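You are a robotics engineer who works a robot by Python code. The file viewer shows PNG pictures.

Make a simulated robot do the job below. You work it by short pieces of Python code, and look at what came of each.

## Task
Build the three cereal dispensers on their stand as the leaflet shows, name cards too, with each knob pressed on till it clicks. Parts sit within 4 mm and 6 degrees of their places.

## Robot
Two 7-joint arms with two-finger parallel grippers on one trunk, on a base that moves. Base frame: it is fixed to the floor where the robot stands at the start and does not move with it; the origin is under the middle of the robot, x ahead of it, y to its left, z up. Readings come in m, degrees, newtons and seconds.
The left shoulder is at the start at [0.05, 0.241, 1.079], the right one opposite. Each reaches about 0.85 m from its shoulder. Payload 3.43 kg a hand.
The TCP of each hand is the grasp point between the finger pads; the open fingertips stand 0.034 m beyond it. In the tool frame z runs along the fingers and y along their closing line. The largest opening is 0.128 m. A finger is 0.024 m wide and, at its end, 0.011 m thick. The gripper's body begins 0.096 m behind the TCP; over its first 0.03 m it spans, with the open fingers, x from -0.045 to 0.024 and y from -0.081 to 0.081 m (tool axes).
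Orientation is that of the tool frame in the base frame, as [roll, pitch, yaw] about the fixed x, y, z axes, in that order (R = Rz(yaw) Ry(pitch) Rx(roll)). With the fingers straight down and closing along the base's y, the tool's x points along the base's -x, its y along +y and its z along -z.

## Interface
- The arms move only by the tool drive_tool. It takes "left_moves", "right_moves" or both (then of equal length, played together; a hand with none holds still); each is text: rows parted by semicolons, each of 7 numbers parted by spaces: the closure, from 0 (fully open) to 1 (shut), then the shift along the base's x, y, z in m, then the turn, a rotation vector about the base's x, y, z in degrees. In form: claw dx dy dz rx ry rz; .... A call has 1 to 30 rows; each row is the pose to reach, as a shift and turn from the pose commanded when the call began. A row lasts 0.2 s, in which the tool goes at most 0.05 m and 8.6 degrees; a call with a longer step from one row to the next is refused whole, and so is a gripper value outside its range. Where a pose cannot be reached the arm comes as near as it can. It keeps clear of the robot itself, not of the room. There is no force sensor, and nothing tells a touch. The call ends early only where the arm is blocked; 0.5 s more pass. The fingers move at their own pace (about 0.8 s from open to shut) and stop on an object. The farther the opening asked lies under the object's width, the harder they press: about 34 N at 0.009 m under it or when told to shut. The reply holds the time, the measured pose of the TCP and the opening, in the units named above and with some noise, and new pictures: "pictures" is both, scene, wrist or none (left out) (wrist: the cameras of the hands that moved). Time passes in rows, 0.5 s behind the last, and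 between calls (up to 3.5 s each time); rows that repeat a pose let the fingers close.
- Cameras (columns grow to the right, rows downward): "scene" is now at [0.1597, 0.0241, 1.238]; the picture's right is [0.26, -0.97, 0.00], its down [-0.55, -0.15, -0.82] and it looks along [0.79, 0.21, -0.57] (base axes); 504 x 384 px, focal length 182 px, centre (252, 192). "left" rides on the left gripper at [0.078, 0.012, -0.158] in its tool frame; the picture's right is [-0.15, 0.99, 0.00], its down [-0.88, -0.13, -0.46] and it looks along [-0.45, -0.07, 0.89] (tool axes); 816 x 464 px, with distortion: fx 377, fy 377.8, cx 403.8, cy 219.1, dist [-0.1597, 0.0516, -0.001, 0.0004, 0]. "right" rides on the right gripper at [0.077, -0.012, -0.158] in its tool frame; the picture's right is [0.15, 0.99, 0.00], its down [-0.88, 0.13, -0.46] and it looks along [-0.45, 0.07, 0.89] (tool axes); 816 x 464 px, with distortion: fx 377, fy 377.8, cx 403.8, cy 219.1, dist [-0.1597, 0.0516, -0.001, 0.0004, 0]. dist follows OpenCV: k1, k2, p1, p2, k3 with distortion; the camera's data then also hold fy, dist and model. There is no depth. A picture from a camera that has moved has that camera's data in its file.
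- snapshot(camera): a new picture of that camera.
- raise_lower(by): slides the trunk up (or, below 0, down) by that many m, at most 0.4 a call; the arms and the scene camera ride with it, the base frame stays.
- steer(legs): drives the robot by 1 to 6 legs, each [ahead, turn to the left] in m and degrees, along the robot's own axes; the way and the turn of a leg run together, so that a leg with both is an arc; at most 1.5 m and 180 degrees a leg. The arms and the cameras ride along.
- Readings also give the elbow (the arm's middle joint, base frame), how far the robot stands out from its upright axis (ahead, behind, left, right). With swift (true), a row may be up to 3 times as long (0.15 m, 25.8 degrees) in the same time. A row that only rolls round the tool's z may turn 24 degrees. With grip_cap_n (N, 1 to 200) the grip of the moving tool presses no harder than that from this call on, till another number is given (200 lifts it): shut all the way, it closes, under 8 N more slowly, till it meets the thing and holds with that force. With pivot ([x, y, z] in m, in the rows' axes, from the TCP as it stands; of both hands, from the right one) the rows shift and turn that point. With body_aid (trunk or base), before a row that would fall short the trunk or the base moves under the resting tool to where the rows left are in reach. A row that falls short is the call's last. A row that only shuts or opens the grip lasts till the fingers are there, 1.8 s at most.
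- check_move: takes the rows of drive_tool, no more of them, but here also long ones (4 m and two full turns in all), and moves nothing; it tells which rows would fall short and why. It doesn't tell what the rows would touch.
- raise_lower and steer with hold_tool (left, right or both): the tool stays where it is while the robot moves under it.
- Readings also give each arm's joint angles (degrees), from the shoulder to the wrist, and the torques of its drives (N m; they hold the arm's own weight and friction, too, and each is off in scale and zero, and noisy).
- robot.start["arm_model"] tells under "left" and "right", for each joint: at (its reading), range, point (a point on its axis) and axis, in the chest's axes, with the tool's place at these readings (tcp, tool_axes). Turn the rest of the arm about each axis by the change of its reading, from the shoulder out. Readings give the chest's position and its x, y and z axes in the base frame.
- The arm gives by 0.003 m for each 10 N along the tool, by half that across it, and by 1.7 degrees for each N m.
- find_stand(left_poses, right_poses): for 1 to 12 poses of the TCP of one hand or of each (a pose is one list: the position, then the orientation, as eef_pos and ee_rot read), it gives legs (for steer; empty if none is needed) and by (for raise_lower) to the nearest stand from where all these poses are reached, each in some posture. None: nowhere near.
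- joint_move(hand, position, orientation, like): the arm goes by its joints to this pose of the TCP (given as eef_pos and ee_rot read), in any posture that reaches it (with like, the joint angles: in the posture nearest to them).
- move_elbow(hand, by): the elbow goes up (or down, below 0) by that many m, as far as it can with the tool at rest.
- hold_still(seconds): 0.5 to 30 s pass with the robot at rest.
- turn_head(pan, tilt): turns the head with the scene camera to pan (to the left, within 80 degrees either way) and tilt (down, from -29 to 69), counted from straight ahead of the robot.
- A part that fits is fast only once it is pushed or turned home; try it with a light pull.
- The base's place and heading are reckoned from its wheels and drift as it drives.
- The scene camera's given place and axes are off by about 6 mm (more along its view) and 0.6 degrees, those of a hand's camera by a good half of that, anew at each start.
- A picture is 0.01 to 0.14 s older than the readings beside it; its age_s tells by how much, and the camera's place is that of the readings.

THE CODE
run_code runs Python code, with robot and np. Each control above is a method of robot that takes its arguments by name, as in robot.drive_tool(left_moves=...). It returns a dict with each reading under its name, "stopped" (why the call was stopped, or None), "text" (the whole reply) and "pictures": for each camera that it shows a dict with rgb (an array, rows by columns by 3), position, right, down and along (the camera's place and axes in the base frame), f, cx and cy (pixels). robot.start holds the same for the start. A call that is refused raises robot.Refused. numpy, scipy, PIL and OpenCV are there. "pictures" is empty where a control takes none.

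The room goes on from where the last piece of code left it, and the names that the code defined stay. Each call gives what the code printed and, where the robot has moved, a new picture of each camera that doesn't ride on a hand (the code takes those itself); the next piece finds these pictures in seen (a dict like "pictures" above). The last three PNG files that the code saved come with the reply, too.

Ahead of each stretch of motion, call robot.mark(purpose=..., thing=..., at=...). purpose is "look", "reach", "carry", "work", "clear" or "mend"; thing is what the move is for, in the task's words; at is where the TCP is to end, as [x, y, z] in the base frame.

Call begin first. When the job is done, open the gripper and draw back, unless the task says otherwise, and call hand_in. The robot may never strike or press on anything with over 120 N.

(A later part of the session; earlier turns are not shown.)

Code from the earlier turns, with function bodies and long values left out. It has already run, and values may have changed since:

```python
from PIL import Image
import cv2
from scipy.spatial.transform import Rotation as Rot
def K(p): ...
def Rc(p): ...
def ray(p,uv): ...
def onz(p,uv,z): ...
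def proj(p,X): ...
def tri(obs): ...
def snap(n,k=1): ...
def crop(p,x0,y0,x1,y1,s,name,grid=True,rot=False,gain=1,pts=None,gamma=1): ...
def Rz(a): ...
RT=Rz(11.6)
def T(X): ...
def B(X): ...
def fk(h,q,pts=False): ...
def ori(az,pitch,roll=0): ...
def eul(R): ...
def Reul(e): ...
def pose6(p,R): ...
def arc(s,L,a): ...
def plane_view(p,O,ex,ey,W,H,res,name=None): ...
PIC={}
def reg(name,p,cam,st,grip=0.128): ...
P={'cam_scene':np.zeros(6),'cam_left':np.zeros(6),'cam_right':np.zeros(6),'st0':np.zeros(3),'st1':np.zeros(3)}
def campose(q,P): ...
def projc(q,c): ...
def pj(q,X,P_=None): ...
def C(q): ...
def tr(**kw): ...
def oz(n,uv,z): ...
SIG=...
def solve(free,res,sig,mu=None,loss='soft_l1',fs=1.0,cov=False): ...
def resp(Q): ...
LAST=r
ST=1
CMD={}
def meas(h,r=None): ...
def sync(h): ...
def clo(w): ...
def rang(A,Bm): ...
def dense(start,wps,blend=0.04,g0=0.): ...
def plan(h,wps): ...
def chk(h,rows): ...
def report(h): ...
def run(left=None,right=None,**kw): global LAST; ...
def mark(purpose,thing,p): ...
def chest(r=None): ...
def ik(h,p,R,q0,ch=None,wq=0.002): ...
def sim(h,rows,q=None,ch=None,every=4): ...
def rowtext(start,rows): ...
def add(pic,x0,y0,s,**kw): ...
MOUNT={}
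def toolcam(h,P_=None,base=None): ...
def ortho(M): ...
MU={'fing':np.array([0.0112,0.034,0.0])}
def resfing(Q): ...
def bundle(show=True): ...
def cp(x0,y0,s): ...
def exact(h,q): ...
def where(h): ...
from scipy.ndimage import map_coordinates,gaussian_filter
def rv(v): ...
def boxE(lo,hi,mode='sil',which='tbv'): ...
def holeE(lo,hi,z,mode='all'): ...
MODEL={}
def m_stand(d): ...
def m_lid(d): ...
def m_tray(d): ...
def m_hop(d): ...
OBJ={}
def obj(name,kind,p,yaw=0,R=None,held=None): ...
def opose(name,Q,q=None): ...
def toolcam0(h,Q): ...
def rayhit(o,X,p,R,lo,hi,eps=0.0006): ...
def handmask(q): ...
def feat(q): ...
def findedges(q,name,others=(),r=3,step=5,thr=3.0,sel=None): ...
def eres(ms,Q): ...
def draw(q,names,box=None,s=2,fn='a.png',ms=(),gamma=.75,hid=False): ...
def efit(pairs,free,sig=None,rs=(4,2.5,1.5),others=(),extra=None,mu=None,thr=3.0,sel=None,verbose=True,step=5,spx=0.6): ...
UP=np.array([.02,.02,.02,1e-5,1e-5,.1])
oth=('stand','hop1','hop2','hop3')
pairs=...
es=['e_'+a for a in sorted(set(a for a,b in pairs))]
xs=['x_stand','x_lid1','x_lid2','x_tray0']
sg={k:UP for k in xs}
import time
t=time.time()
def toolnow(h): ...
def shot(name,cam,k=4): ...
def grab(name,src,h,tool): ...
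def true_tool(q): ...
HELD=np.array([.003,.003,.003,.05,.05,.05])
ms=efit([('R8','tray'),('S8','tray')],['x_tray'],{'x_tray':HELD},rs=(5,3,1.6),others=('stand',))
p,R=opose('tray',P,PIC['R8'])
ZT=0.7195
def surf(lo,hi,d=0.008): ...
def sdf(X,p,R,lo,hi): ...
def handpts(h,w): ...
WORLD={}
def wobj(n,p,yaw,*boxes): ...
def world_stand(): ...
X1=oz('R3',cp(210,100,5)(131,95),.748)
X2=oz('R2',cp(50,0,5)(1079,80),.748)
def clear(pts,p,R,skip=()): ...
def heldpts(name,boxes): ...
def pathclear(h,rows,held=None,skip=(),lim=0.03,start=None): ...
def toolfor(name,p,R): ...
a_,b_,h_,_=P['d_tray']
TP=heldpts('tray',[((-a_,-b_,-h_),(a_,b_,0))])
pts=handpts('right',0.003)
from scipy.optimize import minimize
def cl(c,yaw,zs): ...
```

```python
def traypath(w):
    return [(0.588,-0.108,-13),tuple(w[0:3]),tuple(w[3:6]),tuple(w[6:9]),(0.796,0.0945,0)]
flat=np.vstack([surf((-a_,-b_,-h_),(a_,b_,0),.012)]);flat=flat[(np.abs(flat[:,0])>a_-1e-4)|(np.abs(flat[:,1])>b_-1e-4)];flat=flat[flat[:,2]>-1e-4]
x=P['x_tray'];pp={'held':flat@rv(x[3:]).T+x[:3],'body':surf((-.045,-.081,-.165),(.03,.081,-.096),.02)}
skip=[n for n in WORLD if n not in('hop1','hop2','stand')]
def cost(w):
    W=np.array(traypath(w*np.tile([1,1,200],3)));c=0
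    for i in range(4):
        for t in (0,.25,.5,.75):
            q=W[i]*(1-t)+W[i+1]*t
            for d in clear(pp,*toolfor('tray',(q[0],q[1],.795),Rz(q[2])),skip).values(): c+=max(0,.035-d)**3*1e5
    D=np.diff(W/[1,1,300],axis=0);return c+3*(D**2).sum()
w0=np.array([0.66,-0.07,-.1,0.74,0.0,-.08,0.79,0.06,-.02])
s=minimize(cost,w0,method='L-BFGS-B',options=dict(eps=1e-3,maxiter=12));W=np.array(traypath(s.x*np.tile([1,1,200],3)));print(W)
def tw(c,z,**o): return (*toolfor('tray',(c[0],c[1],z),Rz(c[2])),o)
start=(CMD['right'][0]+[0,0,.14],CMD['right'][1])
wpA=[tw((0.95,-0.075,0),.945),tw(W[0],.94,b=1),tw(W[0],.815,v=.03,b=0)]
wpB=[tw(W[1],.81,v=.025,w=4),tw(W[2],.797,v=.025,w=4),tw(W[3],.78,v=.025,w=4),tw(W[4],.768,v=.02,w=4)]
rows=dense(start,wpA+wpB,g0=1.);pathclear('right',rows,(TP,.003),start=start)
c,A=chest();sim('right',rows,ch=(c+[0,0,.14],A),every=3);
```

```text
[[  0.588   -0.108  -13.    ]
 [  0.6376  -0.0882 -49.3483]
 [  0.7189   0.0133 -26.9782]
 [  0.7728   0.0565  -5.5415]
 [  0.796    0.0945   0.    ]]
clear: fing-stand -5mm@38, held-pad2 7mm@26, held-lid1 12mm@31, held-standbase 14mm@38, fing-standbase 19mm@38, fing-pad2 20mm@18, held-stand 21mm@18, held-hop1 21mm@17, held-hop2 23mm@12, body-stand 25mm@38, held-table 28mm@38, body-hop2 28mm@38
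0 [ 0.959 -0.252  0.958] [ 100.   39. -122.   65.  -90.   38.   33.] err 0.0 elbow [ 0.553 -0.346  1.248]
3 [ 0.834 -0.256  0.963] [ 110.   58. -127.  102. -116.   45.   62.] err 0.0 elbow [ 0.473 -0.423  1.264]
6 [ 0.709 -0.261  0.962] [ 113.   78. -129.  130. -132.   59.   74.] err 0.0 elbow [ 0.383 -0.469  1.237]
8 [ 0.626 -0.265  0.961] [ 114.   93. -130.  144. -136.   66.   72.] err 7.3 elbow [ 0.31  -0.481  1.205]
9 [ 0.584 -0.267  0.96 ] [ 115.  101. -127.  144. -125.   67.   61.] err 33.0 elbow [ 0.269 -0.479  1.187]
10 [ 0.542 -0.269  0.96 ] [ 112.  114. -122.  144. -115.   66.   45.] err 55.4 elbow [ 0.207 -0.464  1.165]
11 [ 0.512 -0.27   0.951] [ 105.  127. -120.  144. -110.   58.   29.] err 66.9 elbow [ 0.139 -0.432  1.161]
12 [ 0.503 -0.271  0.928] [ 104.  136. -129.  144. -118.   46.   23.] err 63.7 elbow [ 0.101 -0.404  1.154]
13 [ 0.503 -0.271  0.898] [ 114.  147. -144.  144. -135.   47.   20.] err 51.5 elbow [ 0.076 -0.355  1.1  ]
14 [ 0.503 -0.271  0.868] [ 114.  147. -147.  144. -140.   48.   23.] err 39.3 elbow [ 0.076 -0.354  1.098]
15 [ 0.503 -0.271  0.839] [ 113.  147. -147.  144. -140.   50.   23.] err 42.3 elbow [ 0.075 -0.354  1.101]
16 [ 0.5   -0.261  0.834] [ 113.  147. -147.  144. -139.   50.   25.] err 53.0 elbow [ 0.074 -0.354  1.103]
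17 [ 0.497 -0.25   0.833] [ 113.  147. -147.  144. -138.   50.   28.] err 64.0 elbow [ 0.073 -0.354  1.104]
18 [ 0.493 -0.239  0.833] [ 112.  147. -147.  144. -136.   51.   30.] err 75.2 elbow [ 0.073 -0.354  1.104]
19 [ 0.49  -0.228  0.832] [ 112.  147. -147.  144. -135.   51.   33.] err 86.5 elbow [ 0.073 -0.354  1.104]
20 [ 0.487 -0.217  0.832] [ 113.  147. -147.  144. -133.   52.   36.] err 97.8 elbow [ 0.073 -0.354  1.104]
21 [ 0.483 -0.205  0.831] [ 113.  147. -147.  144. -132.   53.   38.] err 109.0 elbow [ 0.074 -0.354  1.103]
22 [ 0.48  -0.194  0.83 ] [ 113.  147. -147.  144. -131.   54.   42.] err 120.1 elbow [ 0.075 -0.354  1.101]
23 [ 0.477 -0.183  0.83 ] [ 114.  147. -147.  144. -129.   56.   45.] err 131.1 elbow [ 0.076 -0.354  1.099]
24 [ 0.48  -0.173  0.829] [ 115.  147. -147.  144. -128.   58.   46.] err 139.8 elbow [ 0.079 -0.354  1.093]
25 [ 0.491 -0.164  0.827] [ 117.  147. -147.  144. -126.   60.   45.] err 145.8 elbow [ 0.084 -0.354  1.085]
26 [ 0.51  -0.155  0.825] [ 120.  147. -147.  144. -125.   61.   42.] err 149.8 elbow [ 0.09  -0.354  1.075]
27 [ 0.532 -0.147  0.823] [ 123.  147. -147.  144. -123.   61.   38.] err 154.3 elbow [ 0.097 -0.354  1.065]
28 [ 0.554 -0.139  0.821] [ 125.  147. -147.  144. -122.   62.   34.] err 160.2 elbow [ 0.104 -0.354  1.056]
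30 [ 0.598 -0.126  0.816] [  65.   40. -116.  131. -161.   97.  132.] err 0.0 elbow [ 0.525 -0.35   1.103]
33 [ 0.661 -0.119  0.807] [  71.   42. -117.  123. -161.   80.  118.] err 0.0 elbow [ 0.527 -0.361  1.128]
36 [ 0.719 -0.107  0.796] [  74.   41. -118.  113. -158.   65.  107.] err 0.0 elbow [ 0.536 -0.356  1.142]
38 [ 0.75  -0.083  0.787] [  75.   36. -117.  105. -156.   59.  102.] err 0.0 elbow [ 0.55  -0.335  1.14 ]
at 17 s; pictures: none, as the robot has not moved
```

```python
def rect_d(X,c,yaw,hw):
    ca,sa=np.cos(np.radians(yaw)),np.sin(np.radians(yaw));d=X-c
    l=np.stack([d[...,0]*ca+d[...,1]*sa,-d[...,0]*sa+d[...,1]*ca],-1);e=np.abs(l)-hw
    return np.linalg.norm(np.maximum(e,0),axis=-1)+np.minimum(e.max(-1),0)
def corners(c,yaw,hw):
    ca,sa=np.cos(np.radians(yaw)),np.sin(np.radians(yaw))
    return [c+np.stack([sx*hw[0]*ca-sy*hw[1]*sa,sx*hw[0]*sa+sy*hw[1]*ca],-1) for sx in (-1,1) for sy in (-1,1)]
def cl2(c,yaw):
    hw=np.array([a_,b_]);d=np.full(c.shape[:-1],1.)
    for n in ('hop1','hop2'):
        hc=P['x_'+n][:2];hy=np.degrees(P['x_'+n][5])
        for k in corners(hc,hy,(.0535,.0535)): d=np.minimum(d,rect_d(k,c,yaw,hw))
        for k in corners(c,yaw,hw): d=np.minimum(d,rect_d(k,hc,hy,np.array([.0535,.0535])))
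    for k in corners(c,yaw,hw): d=np.minimum(d,0.884-k[...,0])
    return d
U,Y=np.meshgrid(np.arange(.57,.82,.004),np.arange(-36,1,1.),indexing='ij')
for v in np.arange(-0.11,0.1,0.02):
    d=cl2(np.stack([U,np.full_like(U,v)],-1),Y)
    s=np.minimum(d,0.03)+0.0002*Y*0.1
    ok=d>0.022
    print('%.2f'%v,' '.join('%d:[%.3f %.3f]'%(y,U[ok&(Y==y)].min(),U[ok&(Y==y)].max()) for y in (-30,-25,-20,-15,-10,-5,0) if (ok&(Y==y)).any()))
```

```text
-0.11 -30:[0.570 0.626] -25:[0.570 0.614] -20:[0.570 0.606] -15:[0.570 0.594] -10:[0.570 0.582] -5:[0.570 0.570]
-0.09 -30:[0.582 0.638] -25:[0.606 0.626]
-0.07 -30:[0.622 0.650]
-0.05 -30:[0.658 0.666]
-0.03 -30:[0.678 0.694]
-0.01 -30:[0.690 0.718]
0.01 -30:[0.702 0.718] -25:[0.714 0.730] -15:[0.750 0.758] -10:[0.750 0.770] -5:[0.762 0.786] 0:[0.774 0.802]
0.03 -30:[0.714 0.718] -25:[0.722 0.730] -20:[0.734 0.742] -15:[0.742 0.758] -10:[0.754 0.770] -5:[0.762 0.786] 0:[0.774 0.802]
0.05 -20:[0.738 0.742] -15:[0.746 0.758] -10:[0.758 0.770] -5:[0.766 0.786] 0:[0.774 0.802]
0.07 -15:[0.754 0.758] -10:[0.758 0.770] -5:[0.766 0.786] 0:[0.774 0.802]
0.09 -15:[0.758 0.758] -10:[0.762 0.770] -5:[0.770 0.786] 0:[0.774 0.802]
at 17 s; pictures: none, as the robot has not moved
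```

```python
rows=plan('right',[tw((1.035,-0.075,1),.90,v=.035),tw((0.97,-0.08,0),.945,v=.035)]);pathclear('right',rows,(TP,.003))
run(right=rows)
def steer(legs,**kw):
    global LAST,ST
    pre={h:toolnow(h) for h in CMD}
    LAST=robot.steer(legs=legs,**kw);ST+=1;P['st%d'%ST]=P['st%d'%(ST-1)].copy();SIG['st%d'%ST]=np.array([.02,.02,.03])
    for h in CMD: CMD[h]=toolnow(h)
    print('base',T(LAST['chest position']),eul(chest()[1]),LAST['stopped'],LAST['stands out'])
steer([[-0.17,0]])
shot('R9','right',6);shot('L9','left',4);shot('S9','scene',4)
draw('R9',['tray','stand'],fn='a.png');draw('L9',['stand','lid1','hop1'],fn='b.png');print(CMD)
```

```text
clear: 
right at [ 0.9242 -0.2592  0.963 ] err mm [ 0.7 -1.5 -1.2] deg(tool) [-0.06  0.03  0.25] w 0.0028 
   q [117.7, 45.7, -121.0, 76.2, -85.9, 53.2, 32.4] tq [13.25, -2.32, 6.12, -3.18, -0.09, -0.83, 0.42] elbow [ 0.5108 -0.3784  1.1792] chest z 1.0781 stopped: None
base [0.0691 0.0642 1.0794] [ 0.0004 -0.1249  1.3787] None [0.702, 0.28, 0.491, 0.522]
{'left': (array([0.4575, 0.2737, 1.1353]), array([[-0.9997, -0.0237,  0.0045],
       [-0.0237,  0.9997, -0.0015],
       [-0.0044, -0.0016, -1.    ]])), 'right': (array([ 0.7524, -0.2628,  0.9668]), array([[ 0.8144,  0.0059,  0.5803],
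       [-0.0087, -0.9997,  0.0223],
       [ 0.5802, -0.0232, -0.8141]]))}
at 20 s; pictures: scene, a.png, b.png
```

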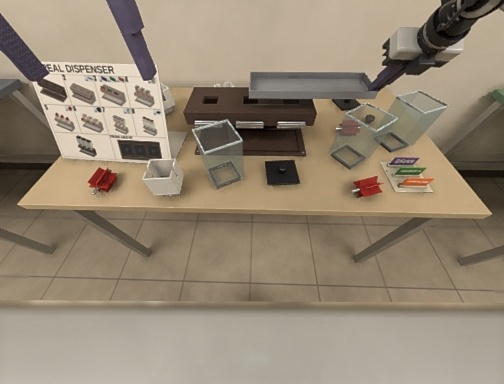

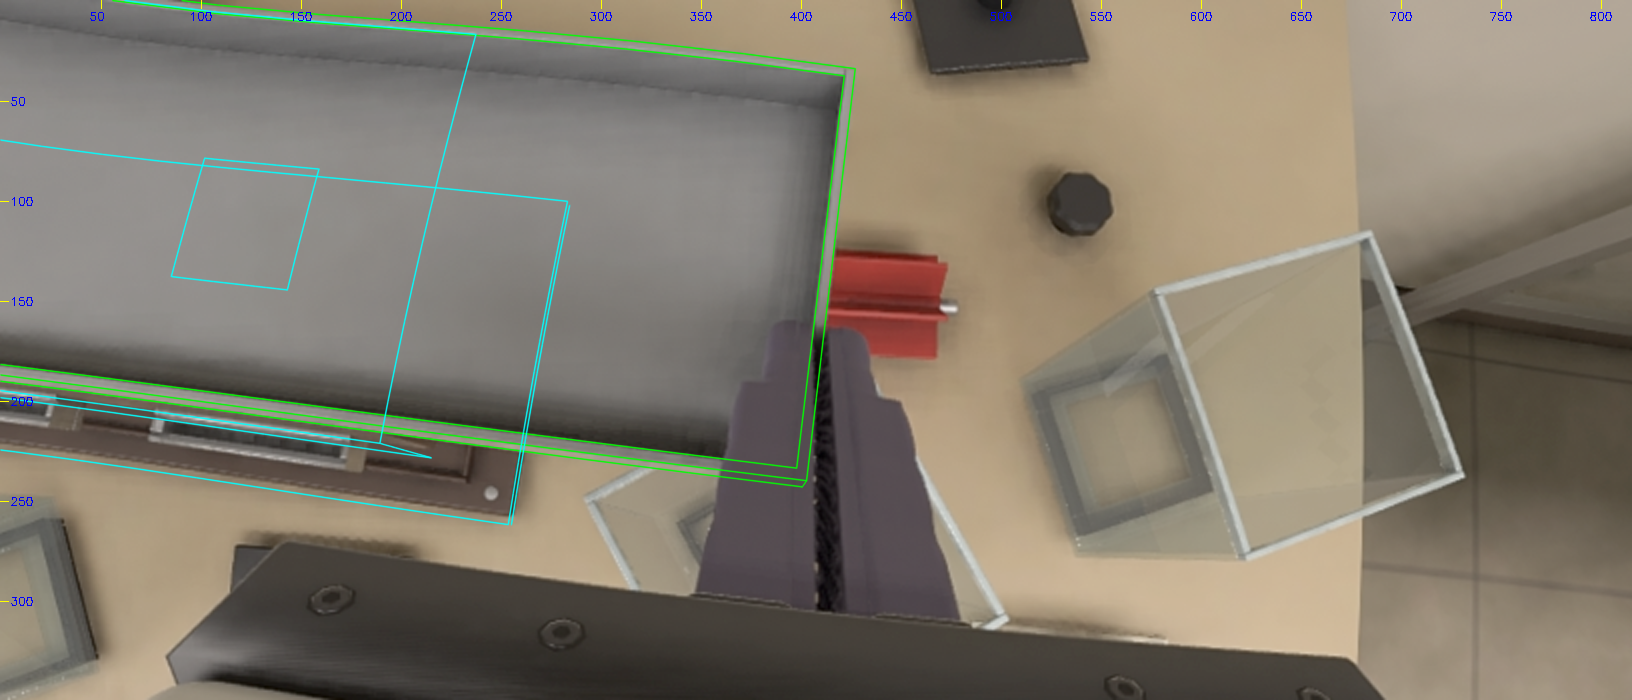

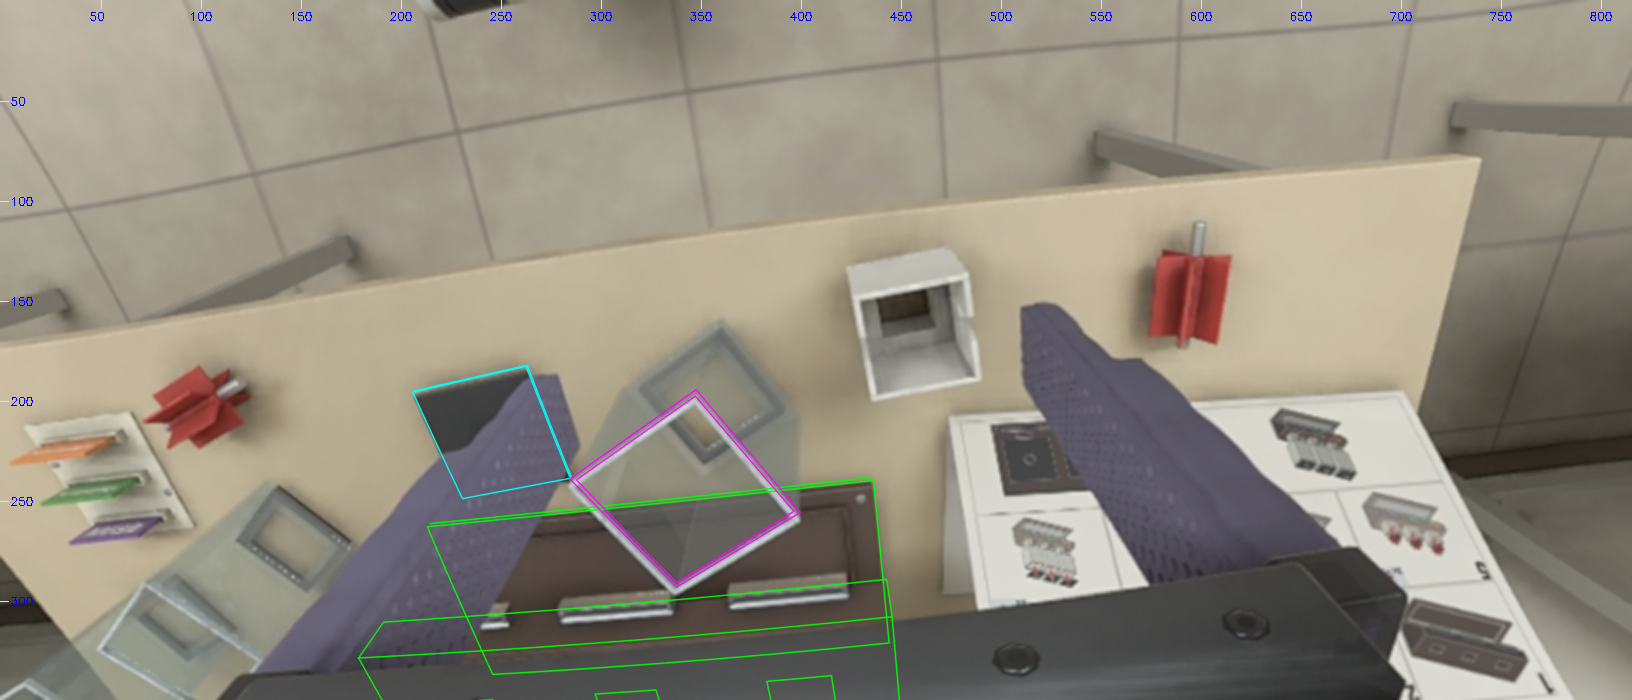

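```python
C0=np.array([0.78,0.08,0])
STA=np.zeros(3)   # station correction in use for CMD
def toW(p,R,s=None):
    s=STA if s is None else s;Z=Rz(np.degrees(s[2]));return Z@(p-C0)+C0+[s[0],s[1],0],Z@R
def toO(p,R,s=None):
    s=STA if s is None else s;Z=Rz(np.degrees(s[2]));return Z.T@(p-C0-[s[0],s[1],0])+C0,Z.T@R
def usestation():
    global STA
    new=P['st%d'%ST].copy()
    for h in CMD: CMD[h]=toW(*toO(*CMD[h]),new)
    STA=new
def rowtext(start,rows):
    s=[];prev=np.zeros(3);Z=RT@Rz(np.degrees(STA[2])).T
    for p,R,g in rows:
        d=Z@(p-start[0]);r_=Z@Rot.from_matrix(R@start[1].T).as_rotvec(degrees=True);n=np.linalg.norm(r_)
        if n>90:
            alt=r_-360*r_/n
            if np.linalg.norm(alt-prev)<np.linalg.norm(r_-prev): r_=alt
        prev=r_
        s.append('%.4f %.5f %.5f %.5f %.3f %.3f %.3f'%(g,*d,*r_))
    return '; '.join(s)
def now(h): return toW(*toolnow(h))
def chest(r=None):
    r=r or LAST
    return toW(T(r['chest position']),RT.T@np.array(r['chest axes']).T)
def report(h):
    p,R=now(h);c=CMD[h]
    print(h,'at',p,'err mm',np.round(1000*(p-c[0]),1),'deg',np.round(Rot.from_matrix(R@c[1].T).as_rotvec(degrees=True),2),'w',LAST[h+'_grip_width'],'\n   q',LAST[h+'_joint angles'],'tq',LAST[h+'_joint torques'],'elbow',T(LAST[h+'_elbow']),'chest z',LAST['chest position'][2],'stopped:',LAST['stopped'])
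def opose(name,Q,q=None):
    x=Q['x_'+name];p,R=x[:3],rv(x[3:]);h=OBJ[name]['held']
    if h:
        if q is None: tp,tR=CMD[h]
        elif q['cam']==h:
            o,Rm=toolcam0(h,Q);co,cR=campose(q,Q);tR=cR@Rm.T;tp=co-tR@o
        else: tp,tR=toW(*q['tool'][h],Q['st%d'%q['st']])
        return tp+tR@p,tR@R
    return p,R
def steer(legs,**kw):
    global LAST,ST
    pre={h:(toolnow(h),toO(*CMD[h])) for h in CMD}
    LAST=robot.steer(legs=legs,**kw);ST+=1;P['st%d'%ST]=P['st%d'%(ST-1)].copy();SIG['st%d'%ST]=np.array([.02,.02,.03])
    for h in CMD: CMD[h]=now(h)
    print('base',chest()[0],eul(chest()[1]),LAST['stopped'],LAST['stands out'])
def mark(purpose,thing,p): robot.mark(purpose=purpose,thing=thing,at=[float(x) for x in B(toO(np.array(p,float),np.eye(3))[0])])
# hoppers fitted in the station-1 pictures
hp=[(a,b) for a in ('L2','R2','R3','R4','L0','R0') for b in ('hop1','hop2','hop3')]
ms=efit(hp,['x_hop1','x_hop2','x_hop3','d_hop'],{'x_hop1':UP,'x_hop2':UP,'x_hop3':UP,'d_hop':np.array([.003,1e-5,.001])},rs=(3,2,1.5),others=('stand',))
ms=efit([(a,b) for a in ('R9','L9','S9') for b in ('stand','lid1','lid2','hop1','hop2','hop3')],['st2'],rs=(5,3,1.6),others=('stand','tray','hop1','hop2','hop3'))
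usestation()
ms=efit([('R9','tray'),('S9','tray')],['x_tray'],{'x_tray':HELD},rs=(3,1.6))
draw('L9',['stand','lid1','hop1'],fn='b.png')
TP=heldpts('tray',[((-a_,-b_,-h_),(a_,b_,0))])
wpA=[tw((0.585,-0.11,-13),.935,b=1.2),tw((0.585,-0.11,-13),.825,v=.03,b=.8)]
wpB=[tw((0.616,-0.09,-25),.812,v=.025,w=4),tw((0.662,-0.05,-30),.81,v=.025,w=4),tw((0.703,-0.01,-28),.802,v=.025,w=4),tw((0.737,0.03,-19),.795,v=.025,w=4),tw((0.76,0.065,-9),.788,v=.025,w=4)]
Ry=lambda a:Rot.from_euler('y',a,degrees=True).as_matrix()
Rx=lambda a:Rot.from_euler('x',a,degrees=True).as_matrix()
wpB.append((*toolfor('tray',(0.78,0.0935,0.776),Ry(-4)),dict(v=.015,w=3)))
rows=plan('right',wpA+wpB);pathclear('right',rows,(TP,.003));sim('right',rows,every=5);chk('right',rows)
```

```text
L2/hop1 n141 0.18 | L2/hop2 n55 0.29 | R2/hop1 n114 0.19 | R2/hop2 n90 0.17 | R2/hop3 n58 0.20 | R3/hop2 n144 0.16 | R3/hop3 n12 0.64 | R4/hop3 n3 1.42 | L0/hop1 n77 0.49 | R0/hop1 n50 0.37
x_hop1 [0.6175 0.1789 0.8897] rpy [-0.   -0.   28.36] sd [0.0001 0.0001 0.0001 0.     0.     0.0017]
x_hop2 [ 0.7142 -0.2656  0.8902] rpy [ 0.   -0.   36.16] sd [0.0001 0.0001 0.0002 0.     0.     0.0018]
x_hop3 [ 0.8004 -0.4538  0.8868] rpy [-0.   -0.   23.51] sd [0.0006 0.0012 0.0014 0.     0.     0.0042]
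d_hop [0.0529 0.16   0.0034] sd [0.0001 0.     0.0001]
R9/stand n48 0.20 | R9/lid2 n27 0.27 | R9/hop2 n13 0.54 | R9/hop3 n148 0.41 | L9/stand n33 0.16 | L9/lid1 n13 0.20 | L9/hop1 n112 0.38 | L9/hop2 n28 0.45 | L9/hop3 n23 0.72 | S9/stand n91 0.33 | S9/lid1 n25 0.29 | S9/lid2 n5 0.58 | S9/hop1 n52 0.56 | S9/hop2 n40 0.63 | S9/hop3 n32 0.64
st2 [-0.0036  0.0007  0.0004] sd [0.0001 0.0001 0.0002]
R9/tray n261 0.14 | S9/tray n101 0.31
x_tray [ 0.0246 -0.1771  0.0463] rpy [178.55 -35.24   0.14] sd [0.0001 0.0001 0.0001 0.0016 0.0008 0.0035]
clear: fing-stand 8mm@25, held-pad2 11mm@14, held-lid1 15mm@19, held-stand 17mm@11, held-standbase 18mm@25, fing-pad2 18mm@13, held-hop1 20mm@10, held-hop2 22mm@6, fing-standbase 24mm@25
0 [ 0.707 -0.264  0.965] [ 122.   52. -123.   89.  -92.   55.   42.] err 0.0 elbow [ 0.306 -0.404  1.18 ]
5 [ 0.512 -0.272  0.946] [ 137.   80. -126.  134. -110.   77.   69.] err 0.0 elbow [ 0.184 -0.477  1.121]
10 [ 0.499 -0.255  0.839] [ 120.   73. -135.  138. -133.   71.   94.] err 0.0 elbow [ 0.224 -0.466  1.119]
15 [ 0.549 -0.168  0.826] [ 109.   43. -124.  124. -125.   78.  120.] err 0.0 elbow [ 0.355 -0.368  1.147]
20 [ 0.656 -0.115  0.812] [ 104.   33. -122.  101. -122.   62.   99.] err 0.0 elbow [ 0.39  -0.321  1.134]
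25 [ 0.732 -0.084  0.792] [  98.   27. -122.   84. -123.   45.   81.] err 0.0 elbow [ 0.407 -0.293  1.109]
26 rows: every row is in reach
at 20 s; pictures: scene, b.png
```

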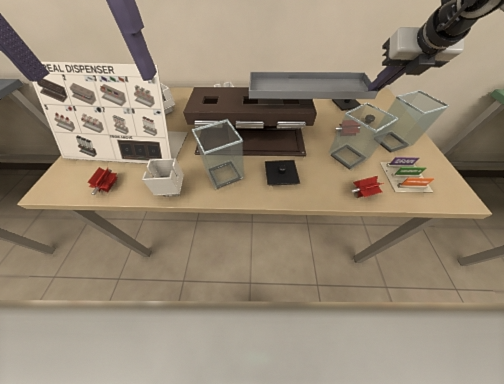

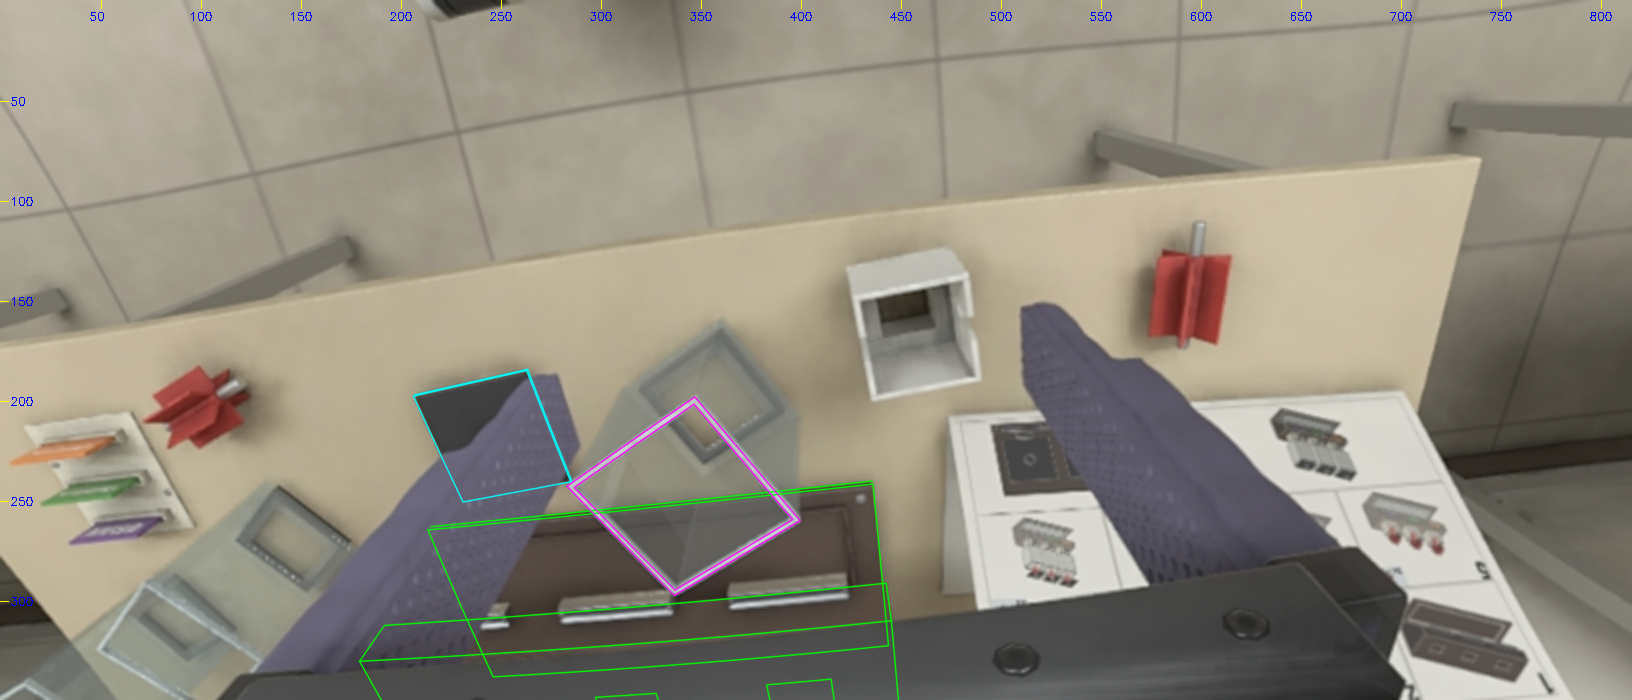

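```python
wpA=[tw((0.585,-0.11,-13),.935,b=1.2),tw((0.585,-0.11,-13),.816,v=.03,b=.8)]
run(right=plan('right',wpA))
shot('R10','right',4);shot('S10','scene',4);shot('L10','left',4)
draw('R10',['tray','stand','hop1','hop2'],fn='a.png');draw('S10',['tray','stand','hop1','hop2'],(130,80,440,260),5,'b.png')
ms=efit([(a,b) for a in ('R10',) for b in ('stand','hop1','hop2','hop3')]+[(a,b) for a in ('R9','L9') for b in ('stand','lid1','lid2','hop1')],['st2'],rs=(3,1.6),others=('stand','tray','hop1','hop2','hop3'))
ms=efit([('R10','tray'),('S10','tray'),('L10','tray')],['x_tray'],{'x_tray':HELD},rs=(3,1.6))
```

```text
right at [ 0.4987 -0.2749  0.8322] err mm [-1.  -2.2 -3.1] deg [0.13 0.54 0.11] w 0.0028 
   q [111.2, 83.4, -125.3, 137.4, -133.4, 67.3, 79.3] tq [6.45, -1.82, 5.68, 1.39, -0.74, -0.3, 0.43] elbow [ 0.1882 -0.4787  1.0881] chest z 1.0798 stopped: None
R9/stand n48 0.09 | R9/lid2 n28 0.10 | L9/stand n33 0.21 | L9/lid1 n13 0.07 | L9/hop1 n115 0.41
st2 [-0.0037  0.0005 -0.0009] sd [0.0001 0.0001 0.0004]
R10/tray n237 0.15 | S10/tray n115 0.42 | L10/tray n129 0.36
x_tray [ 0.0252 -0.177   0.0448] rpy [178.69 -36.42   0.09] sd [0.0001 0.0001 0.0002 0.0021 0.0008 0.0038]
at 23 s; pictures: scene, a.png, b.png
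```

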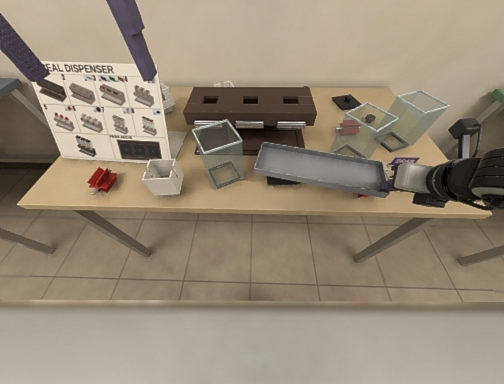

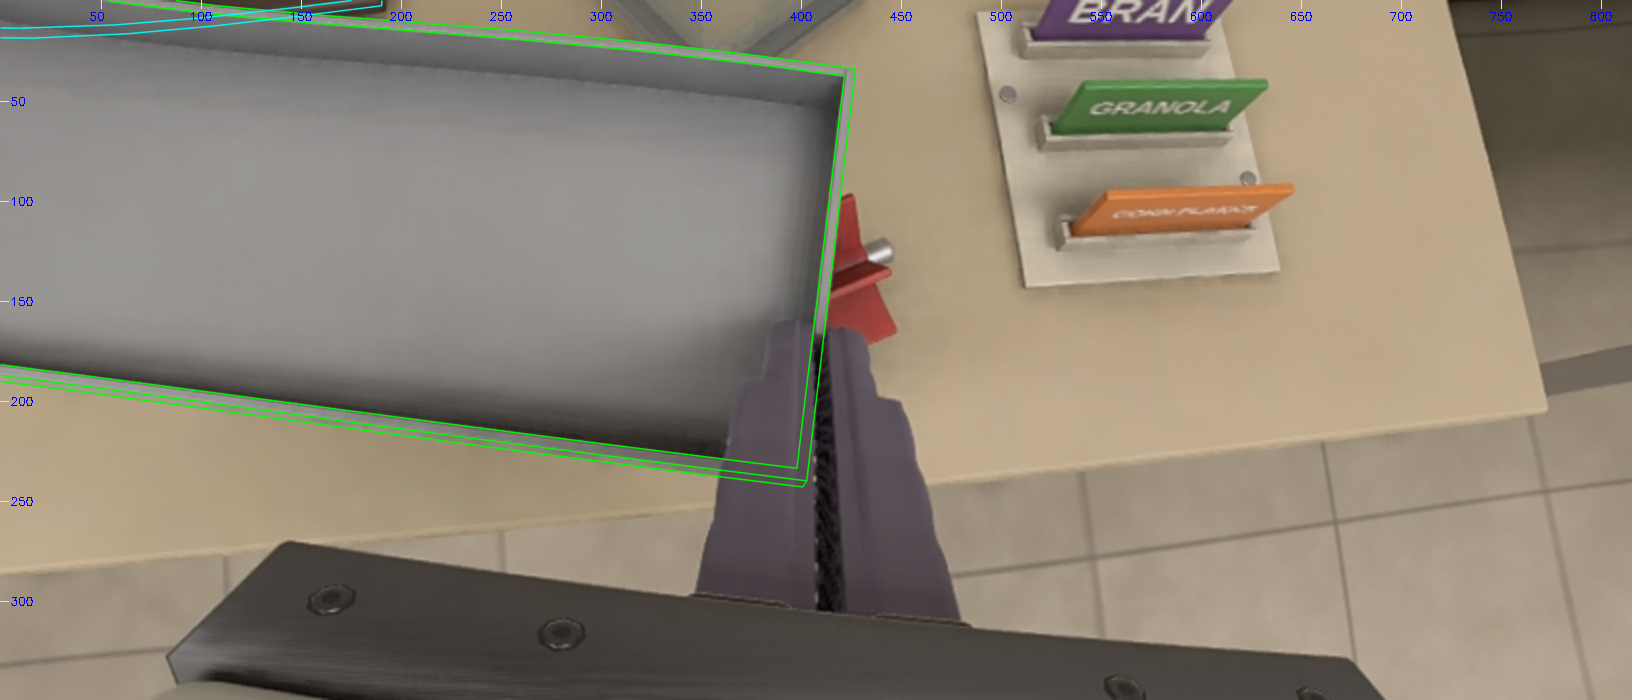

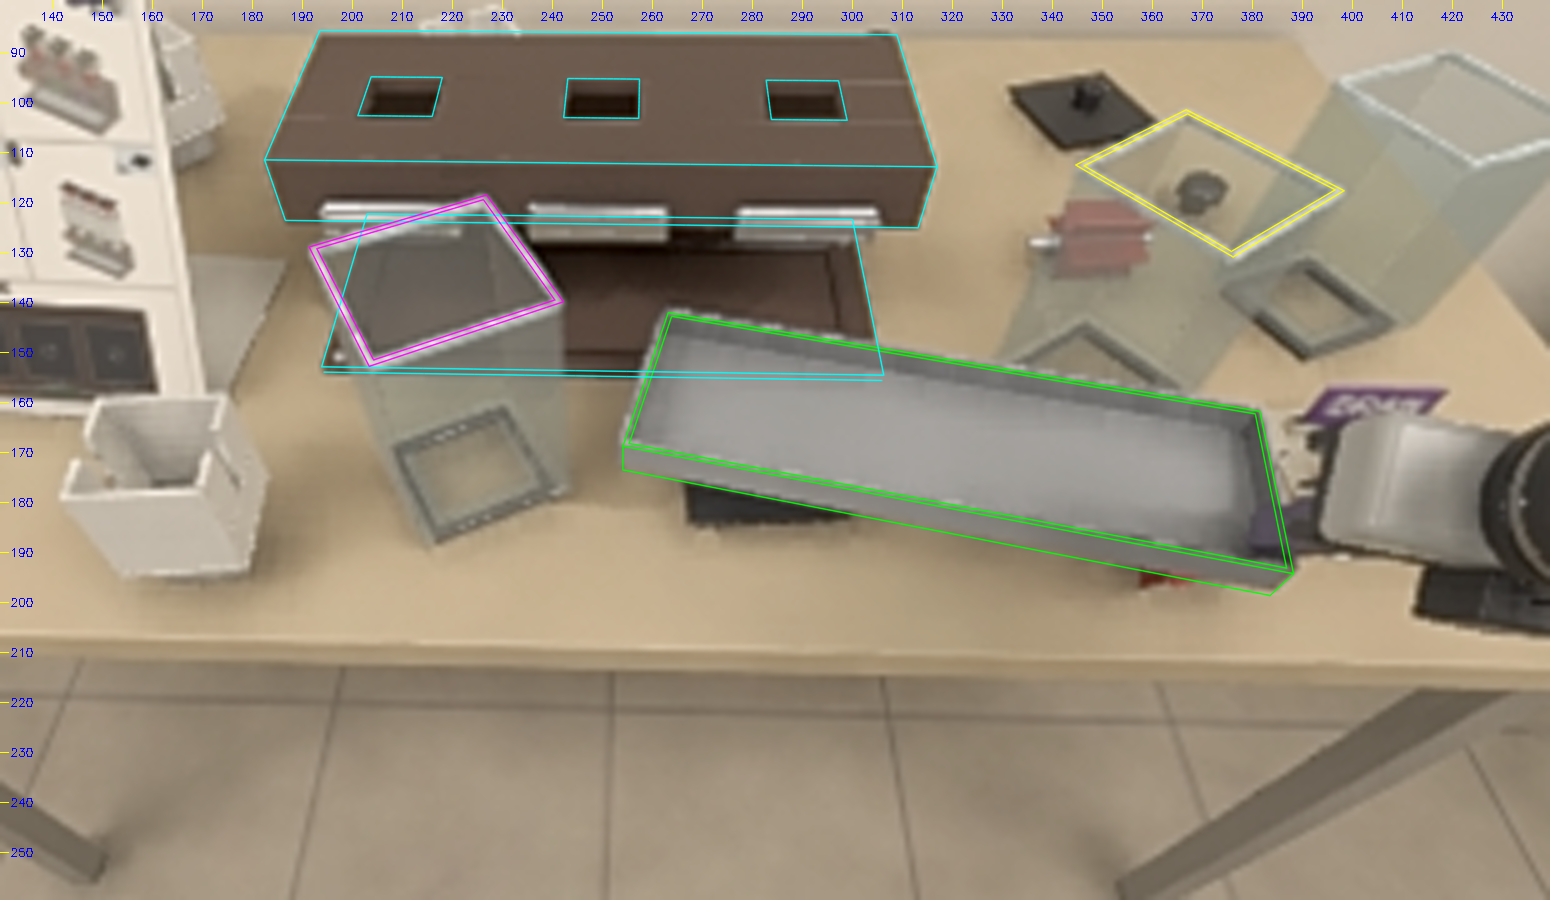

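```python
def fixcmd(h): CMD[h]=now(h)
usestation();fixcmd('right')
P['x_tray']=np.r_[[0.0246,-0.1771,0.0463],Rot.from_matrix(Reul([178.55,-35.24,0.14])).as_rotvec()]
ms=efit([('R10','tray')],['x_tray'],{'x_tray':np.array([.0005]*3+[.005]*3)},rs=(2,1.6))
TP=heldpts('tray',[((-a_,-b_,-h_),(a_,b_,0))])
wpB=[tw((0.616,-0.09,-25),.814,v=.025,w=4),tw((0.662,-0.05,-30),.812,v=.025,w=4),tw((0.703,-0.01,-28),.804,v=.025,w=4),tw((0.737,0.03,-19),.797,v=.025,w=4),tw((0.76,0.065,-9),.79,v=.025,w=4),(*toolfor('tray',(0.777,0.0935,0.776),Ry(-4)),dict(v=.012,w=3))]
rows=plan('right',wpB);pathclear('right',rows,(TP,.003))
run(right=rows)
shot('R11','right',6);shot('S11','scene',6);shot('L11','left',6)
draw('R11',['tray','stand'],fn='a.png');draw('S11',['tray','stand'],(170,100,370,200),8,'b.png');draw('L11',['tray','stand'],(200,200,480,340),5,'c.png')
```

```text
R10/tray n235 0.11
x_tray [ 0.0245 -0.1769  0.0464] rpy [178.58 -35.25   0.11] sd [0.0001 0.0001 0.0002 0.0022 0.0008 0.004 ]
clear: fing-stand 10mm@16, held-pad2 13mm@0, held-lid1 17mm@9, held-standbase 18mm@16, fing-pad2 20mm@3, held-hop1 20mm@1, held-stand 20mm@2, held-hop2 24mm@4, fing-standbase 24mm@16
right at [ 0.7321 -0.083   0.7941] err mm [2.8 1.  1.8] deg [-0.06 -0.66  0.17] w 0.0028 
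   q [94.4, 29.5, -115.3, 85.3, -126.3, 49.3, 78.5] tq [13.52, -0.37, 6.69, -0.8, -0.74, -0.38, 0.49] elbow [ 0.411  -0.3077  1.0909] chest z 1.0753 stopped: None
at 26 s; pictures: scene, a.png, b.png, c.png
```

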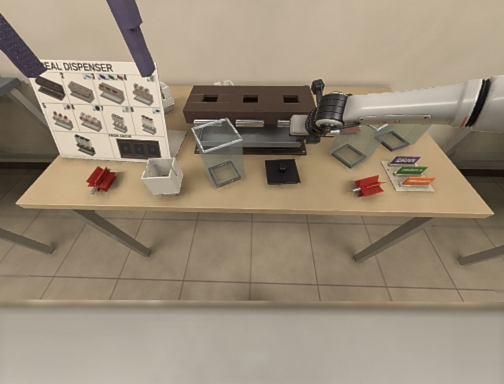

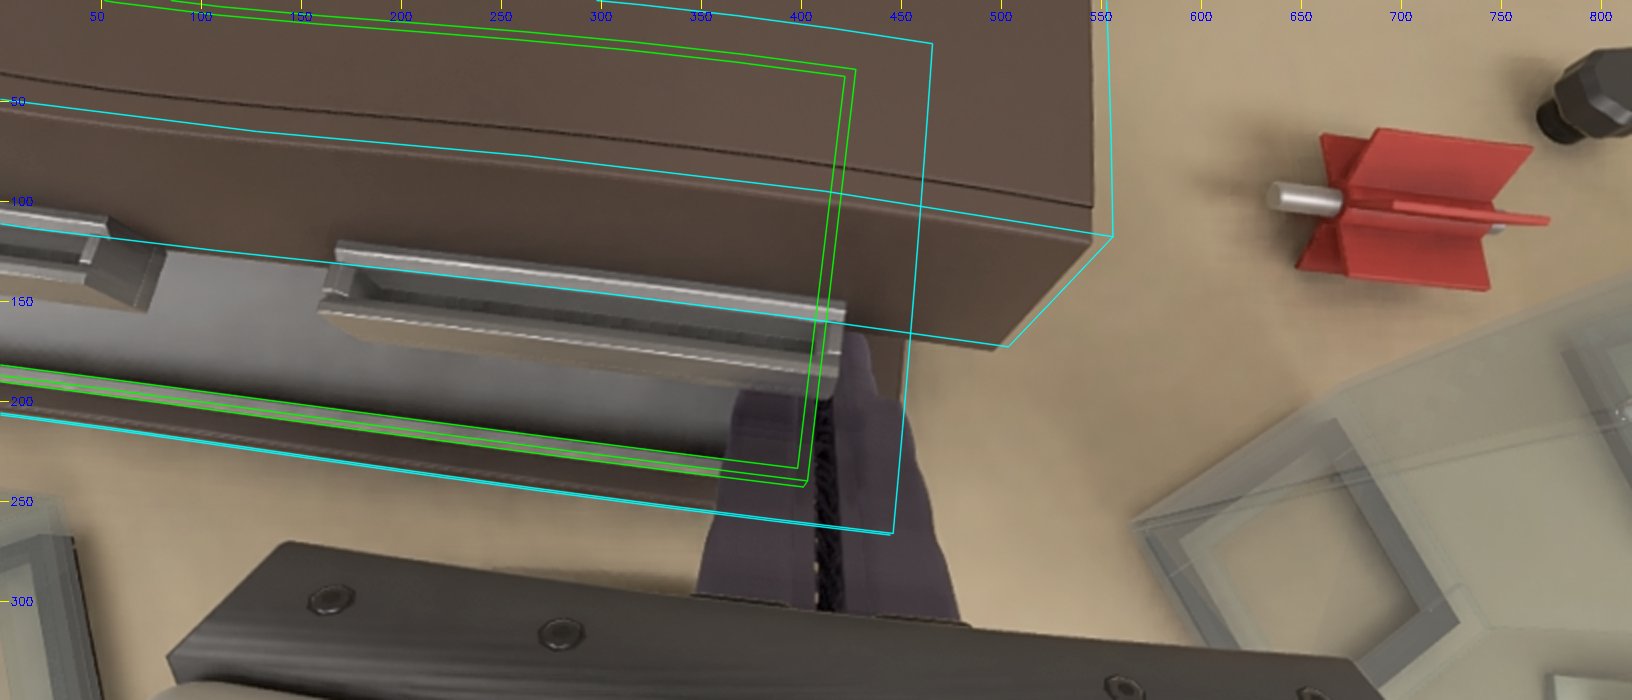

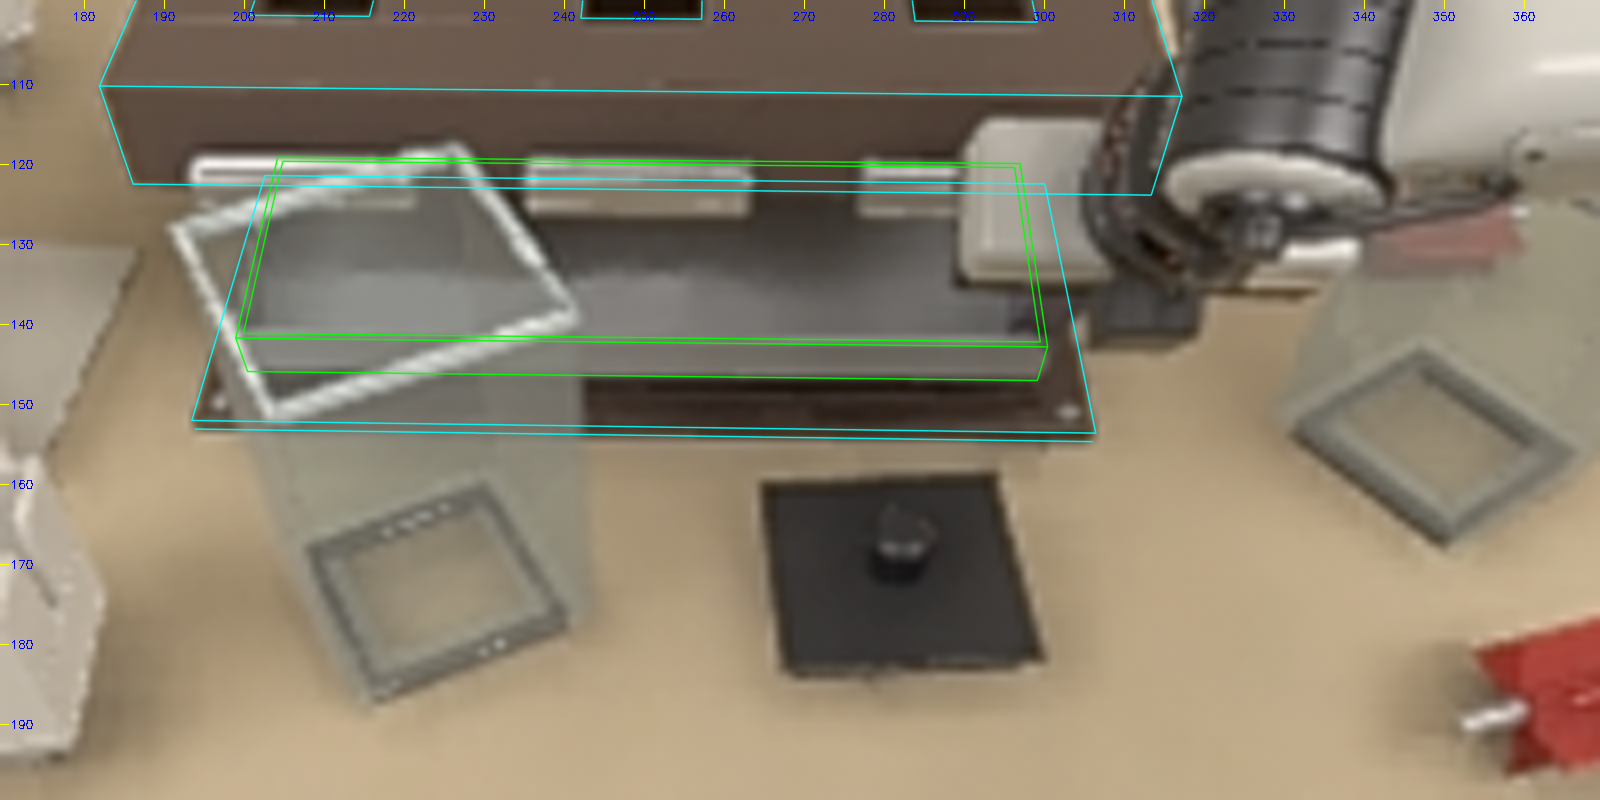

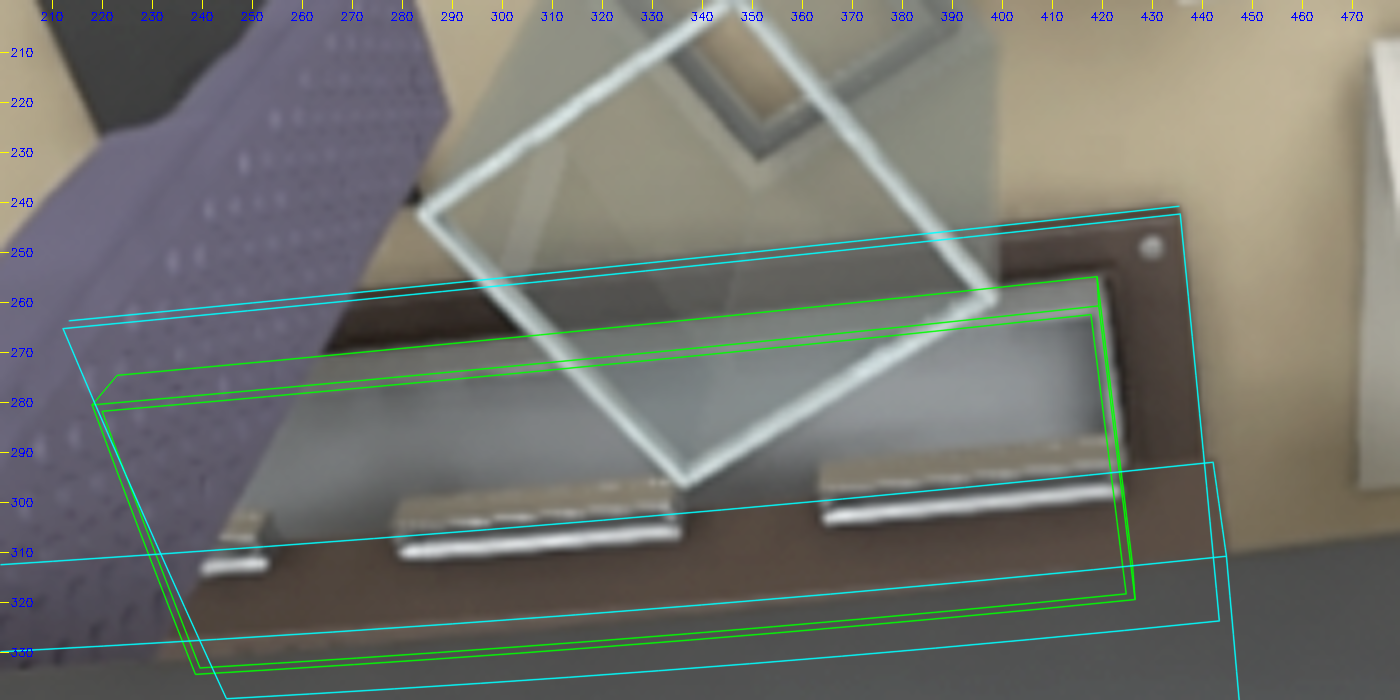

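```python
ms=efit([('R11','stand')],['e_R11'] if P.setdefault('e_R11',np.zeros(6)) is not None else [],{'e_R11':np.r_[[.003]*3,[.002]*3]},rs=(12,8,4,2),others=('tray',))
print(P['e_R11'])
pairs2=[(a,b) for a,b in pairs if a not in('S0',)]+[(a,b) for a in ('R9','L9','S9','R11','L11','S11') for b in ('stand','lid1','lid2') if (a,b) not in (('S11','lid2'),)]
def calib(pairs2,objs,dims,extra_sig=None,rs=(2.5,1.6),esd=(.0003,.0006),others=('stand','hop1','hop2','hop3'),step=7):
    es=['e_'+a for a in sorted(set(a for a,b in pairs2))]
    for k in es: P.setdefault(k,np.zeros(6));SIG[k]=np.r_[[esd[0]]*3,[esd[1]]*3]
    sts=['st%d'%s for s in sorted(set(PIC[a]['st'] for a,b in pairs2)) if s!=1]
    sg={'x_'+k:UP for k in objs};sg.update({'d_'+k:np.full(len(P['d_'+k]),.002) for k in dims});sg.update(extra_sig or {})
    return efit(pairs2,['cam_scene','cam_left','cam_right','fing']+sts+['d_'+k for k in dims]+['x_'+k for k in objs]+es,sg,rs=rs,others=others,extra=resfing,step=step)
ms=calib(pairs2,['stand','lid1','lid2','tray0'],['stand','lid','tray'])
print({k:P[k] for k in ('e_R11','e_R9','e_L9','e_L11','e_R2','e_L2')},resfing(P)*.6)
draw('R11',['stand'],fn='a.png',ms=ms);crop(PIC['R11'],140,100,450,220,5,'b.png',gamma=.7)
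```

```text
R11/stand n174 0.18
[ 0.0023 -0.001  -0.0026 -0.0054 -0.0031 -0.002 ]
L0/stand n20 0.09 | L0/lid1 n36 0.23 | R0/stand n13 0.14 | R0/lid1 n5 0.16 | S2/stand n100 0.16 | S2/lid1 n21 0.18 | S2/lid2 n12 0.34 | L2/stand n121 0.13 | L2/lid1 n32 0.13 | R2/stand n127 0.16 | R2/lid1 n40 0.13 | R2/tray0 n21 0.38 | R3/stand n60 0.14 | R3/lid1 n11 0.34 | R3/lid2 n5 0.27 | R3/tray0 n80 0.20 | R4/stand n62 0.34 | R4/lid2 n42 0.10 | R4/tray0 n173 0.20 | R5/stand n9 0.30 | R5/lid2 n68 0.12 | R5/tray0 n228 0.15 | R6/stand n4 0.49 | R6/lid2 n88 0.14 | R6/tray0 n195 0.22 | R7/lid2 n88 0.10 | R8/lid2 n69 0.09 | R9/stand n71 0.22 | R9/lid2 n19 0.09 | L9/stand n23 0.10 | L9/lid1 n9 0.06 | S9/stand n61 0.12 | S9/lid1 n18 0.18 | S9/lid2 n6 0.43 | R11/stand n124 0.21 | L11/stand n24 0.13 | L11/lid1 n10 0.09 | S11/stand n70 0.14 | S11/lid1 n18 0.16
cam_scene [-0.0015  0.0035  0.0056  0.0162 -0.007   0.0001] sd [0.0014 0.0012 0.001  0.0019 0.002  0.0015]
cam_left [ 0.0041 -0.0008 -0.0006  0.0004  0.0029  0.0028] sd [0.0003 0.0005 0.0007 0.0012 0.0011 0.0011]
cam_right [-0.0008  0.0014  0.0012 -0.0035 -0.0026  0.0046] sd [0.0002 0.0003 0.0006 0.0006 0.0006 0.0009]
fing [0.0112 0.034  0.0002] sd [0.0002 0.0005 0.0003]
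st0 [-0.0038  0.0007  0.0009] sd [0.0007 0.0007 0.0033]
st2 [-0.0043 -0.0002  0.0003] sd [0.0003 0.0003 0.0008]
d_stand [0.0766 0.0888 0.2093 0.0246 0.1354 0.044  0.1003 0.1514 0.1562] sd [0.0002 0.0002 0.0002 0.0001 0.0002 0.0002 0.0002 0.0007 0.0005]
d_lid [0.0537 0.0027] sd [0.0001 0.0003]
d_tray [0.0599 0.1785 0.0206 0.0029] sd [0.0002 0.0003 0.0006 0.0001]
x_stand [0.8156 0.0951 0.8781] rpy [ 0.   -0.    0.05] sd [0.0004 0.0003 0.0007 0.     0.     0.001 ]
x_lid1 [ 0.6293 -0.0161  0.7309] rpy [0.   0.   4.77] sd [0.0004 0.0003 0.0009 0.     0.     0.0032]
x_lid2 [ 1.0836 -0.3564  0.7295] rpy [ 0.   -0.   16.27] sd [0.0004 0.0003 0.0008 0.     0.     0.0014]
x_tray0 [ 1.0415 -0.0728  0.7379] rpy [0.   0.   1.89] sd [0.0004 0.0003 0.0008 0.     0.     0.0011]
{'e_R11': array([ 0.0004, -0.    , -0.0009, -0.0011, -0.0003, -0.0007]), 'e_R9': array([-0.0002,  0.    , -0.    ,  0.0008, -0.0002,  0.0006]), 'e_L9': array([ 0.0001, -0.0001, -0.    ,  0.0002,  0.0004,  0.    ]), 'e_L11': array([-0.0001,  0.0001, -0.    , -0.0004, -0.0003,  0.    ]), 'e_R2': array([-0.    ,  0.0003,  0.0003, -0.0008, -0.0005, -0.0002]), 'e_L2': array([-0.    , -0.0002,  0.0001,  0.0003, -0.    , -0.0001])} [ 0.2241 -0.5478 -0.3983  0.2796 -0.0475  0.1305  0.1761 -0.828   0.1934 -0.0306  0.0092 -0.1169  0.051   0.3497 -0.1748  0.711 ]
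at 26 s; pictures: a.png, b.png
```

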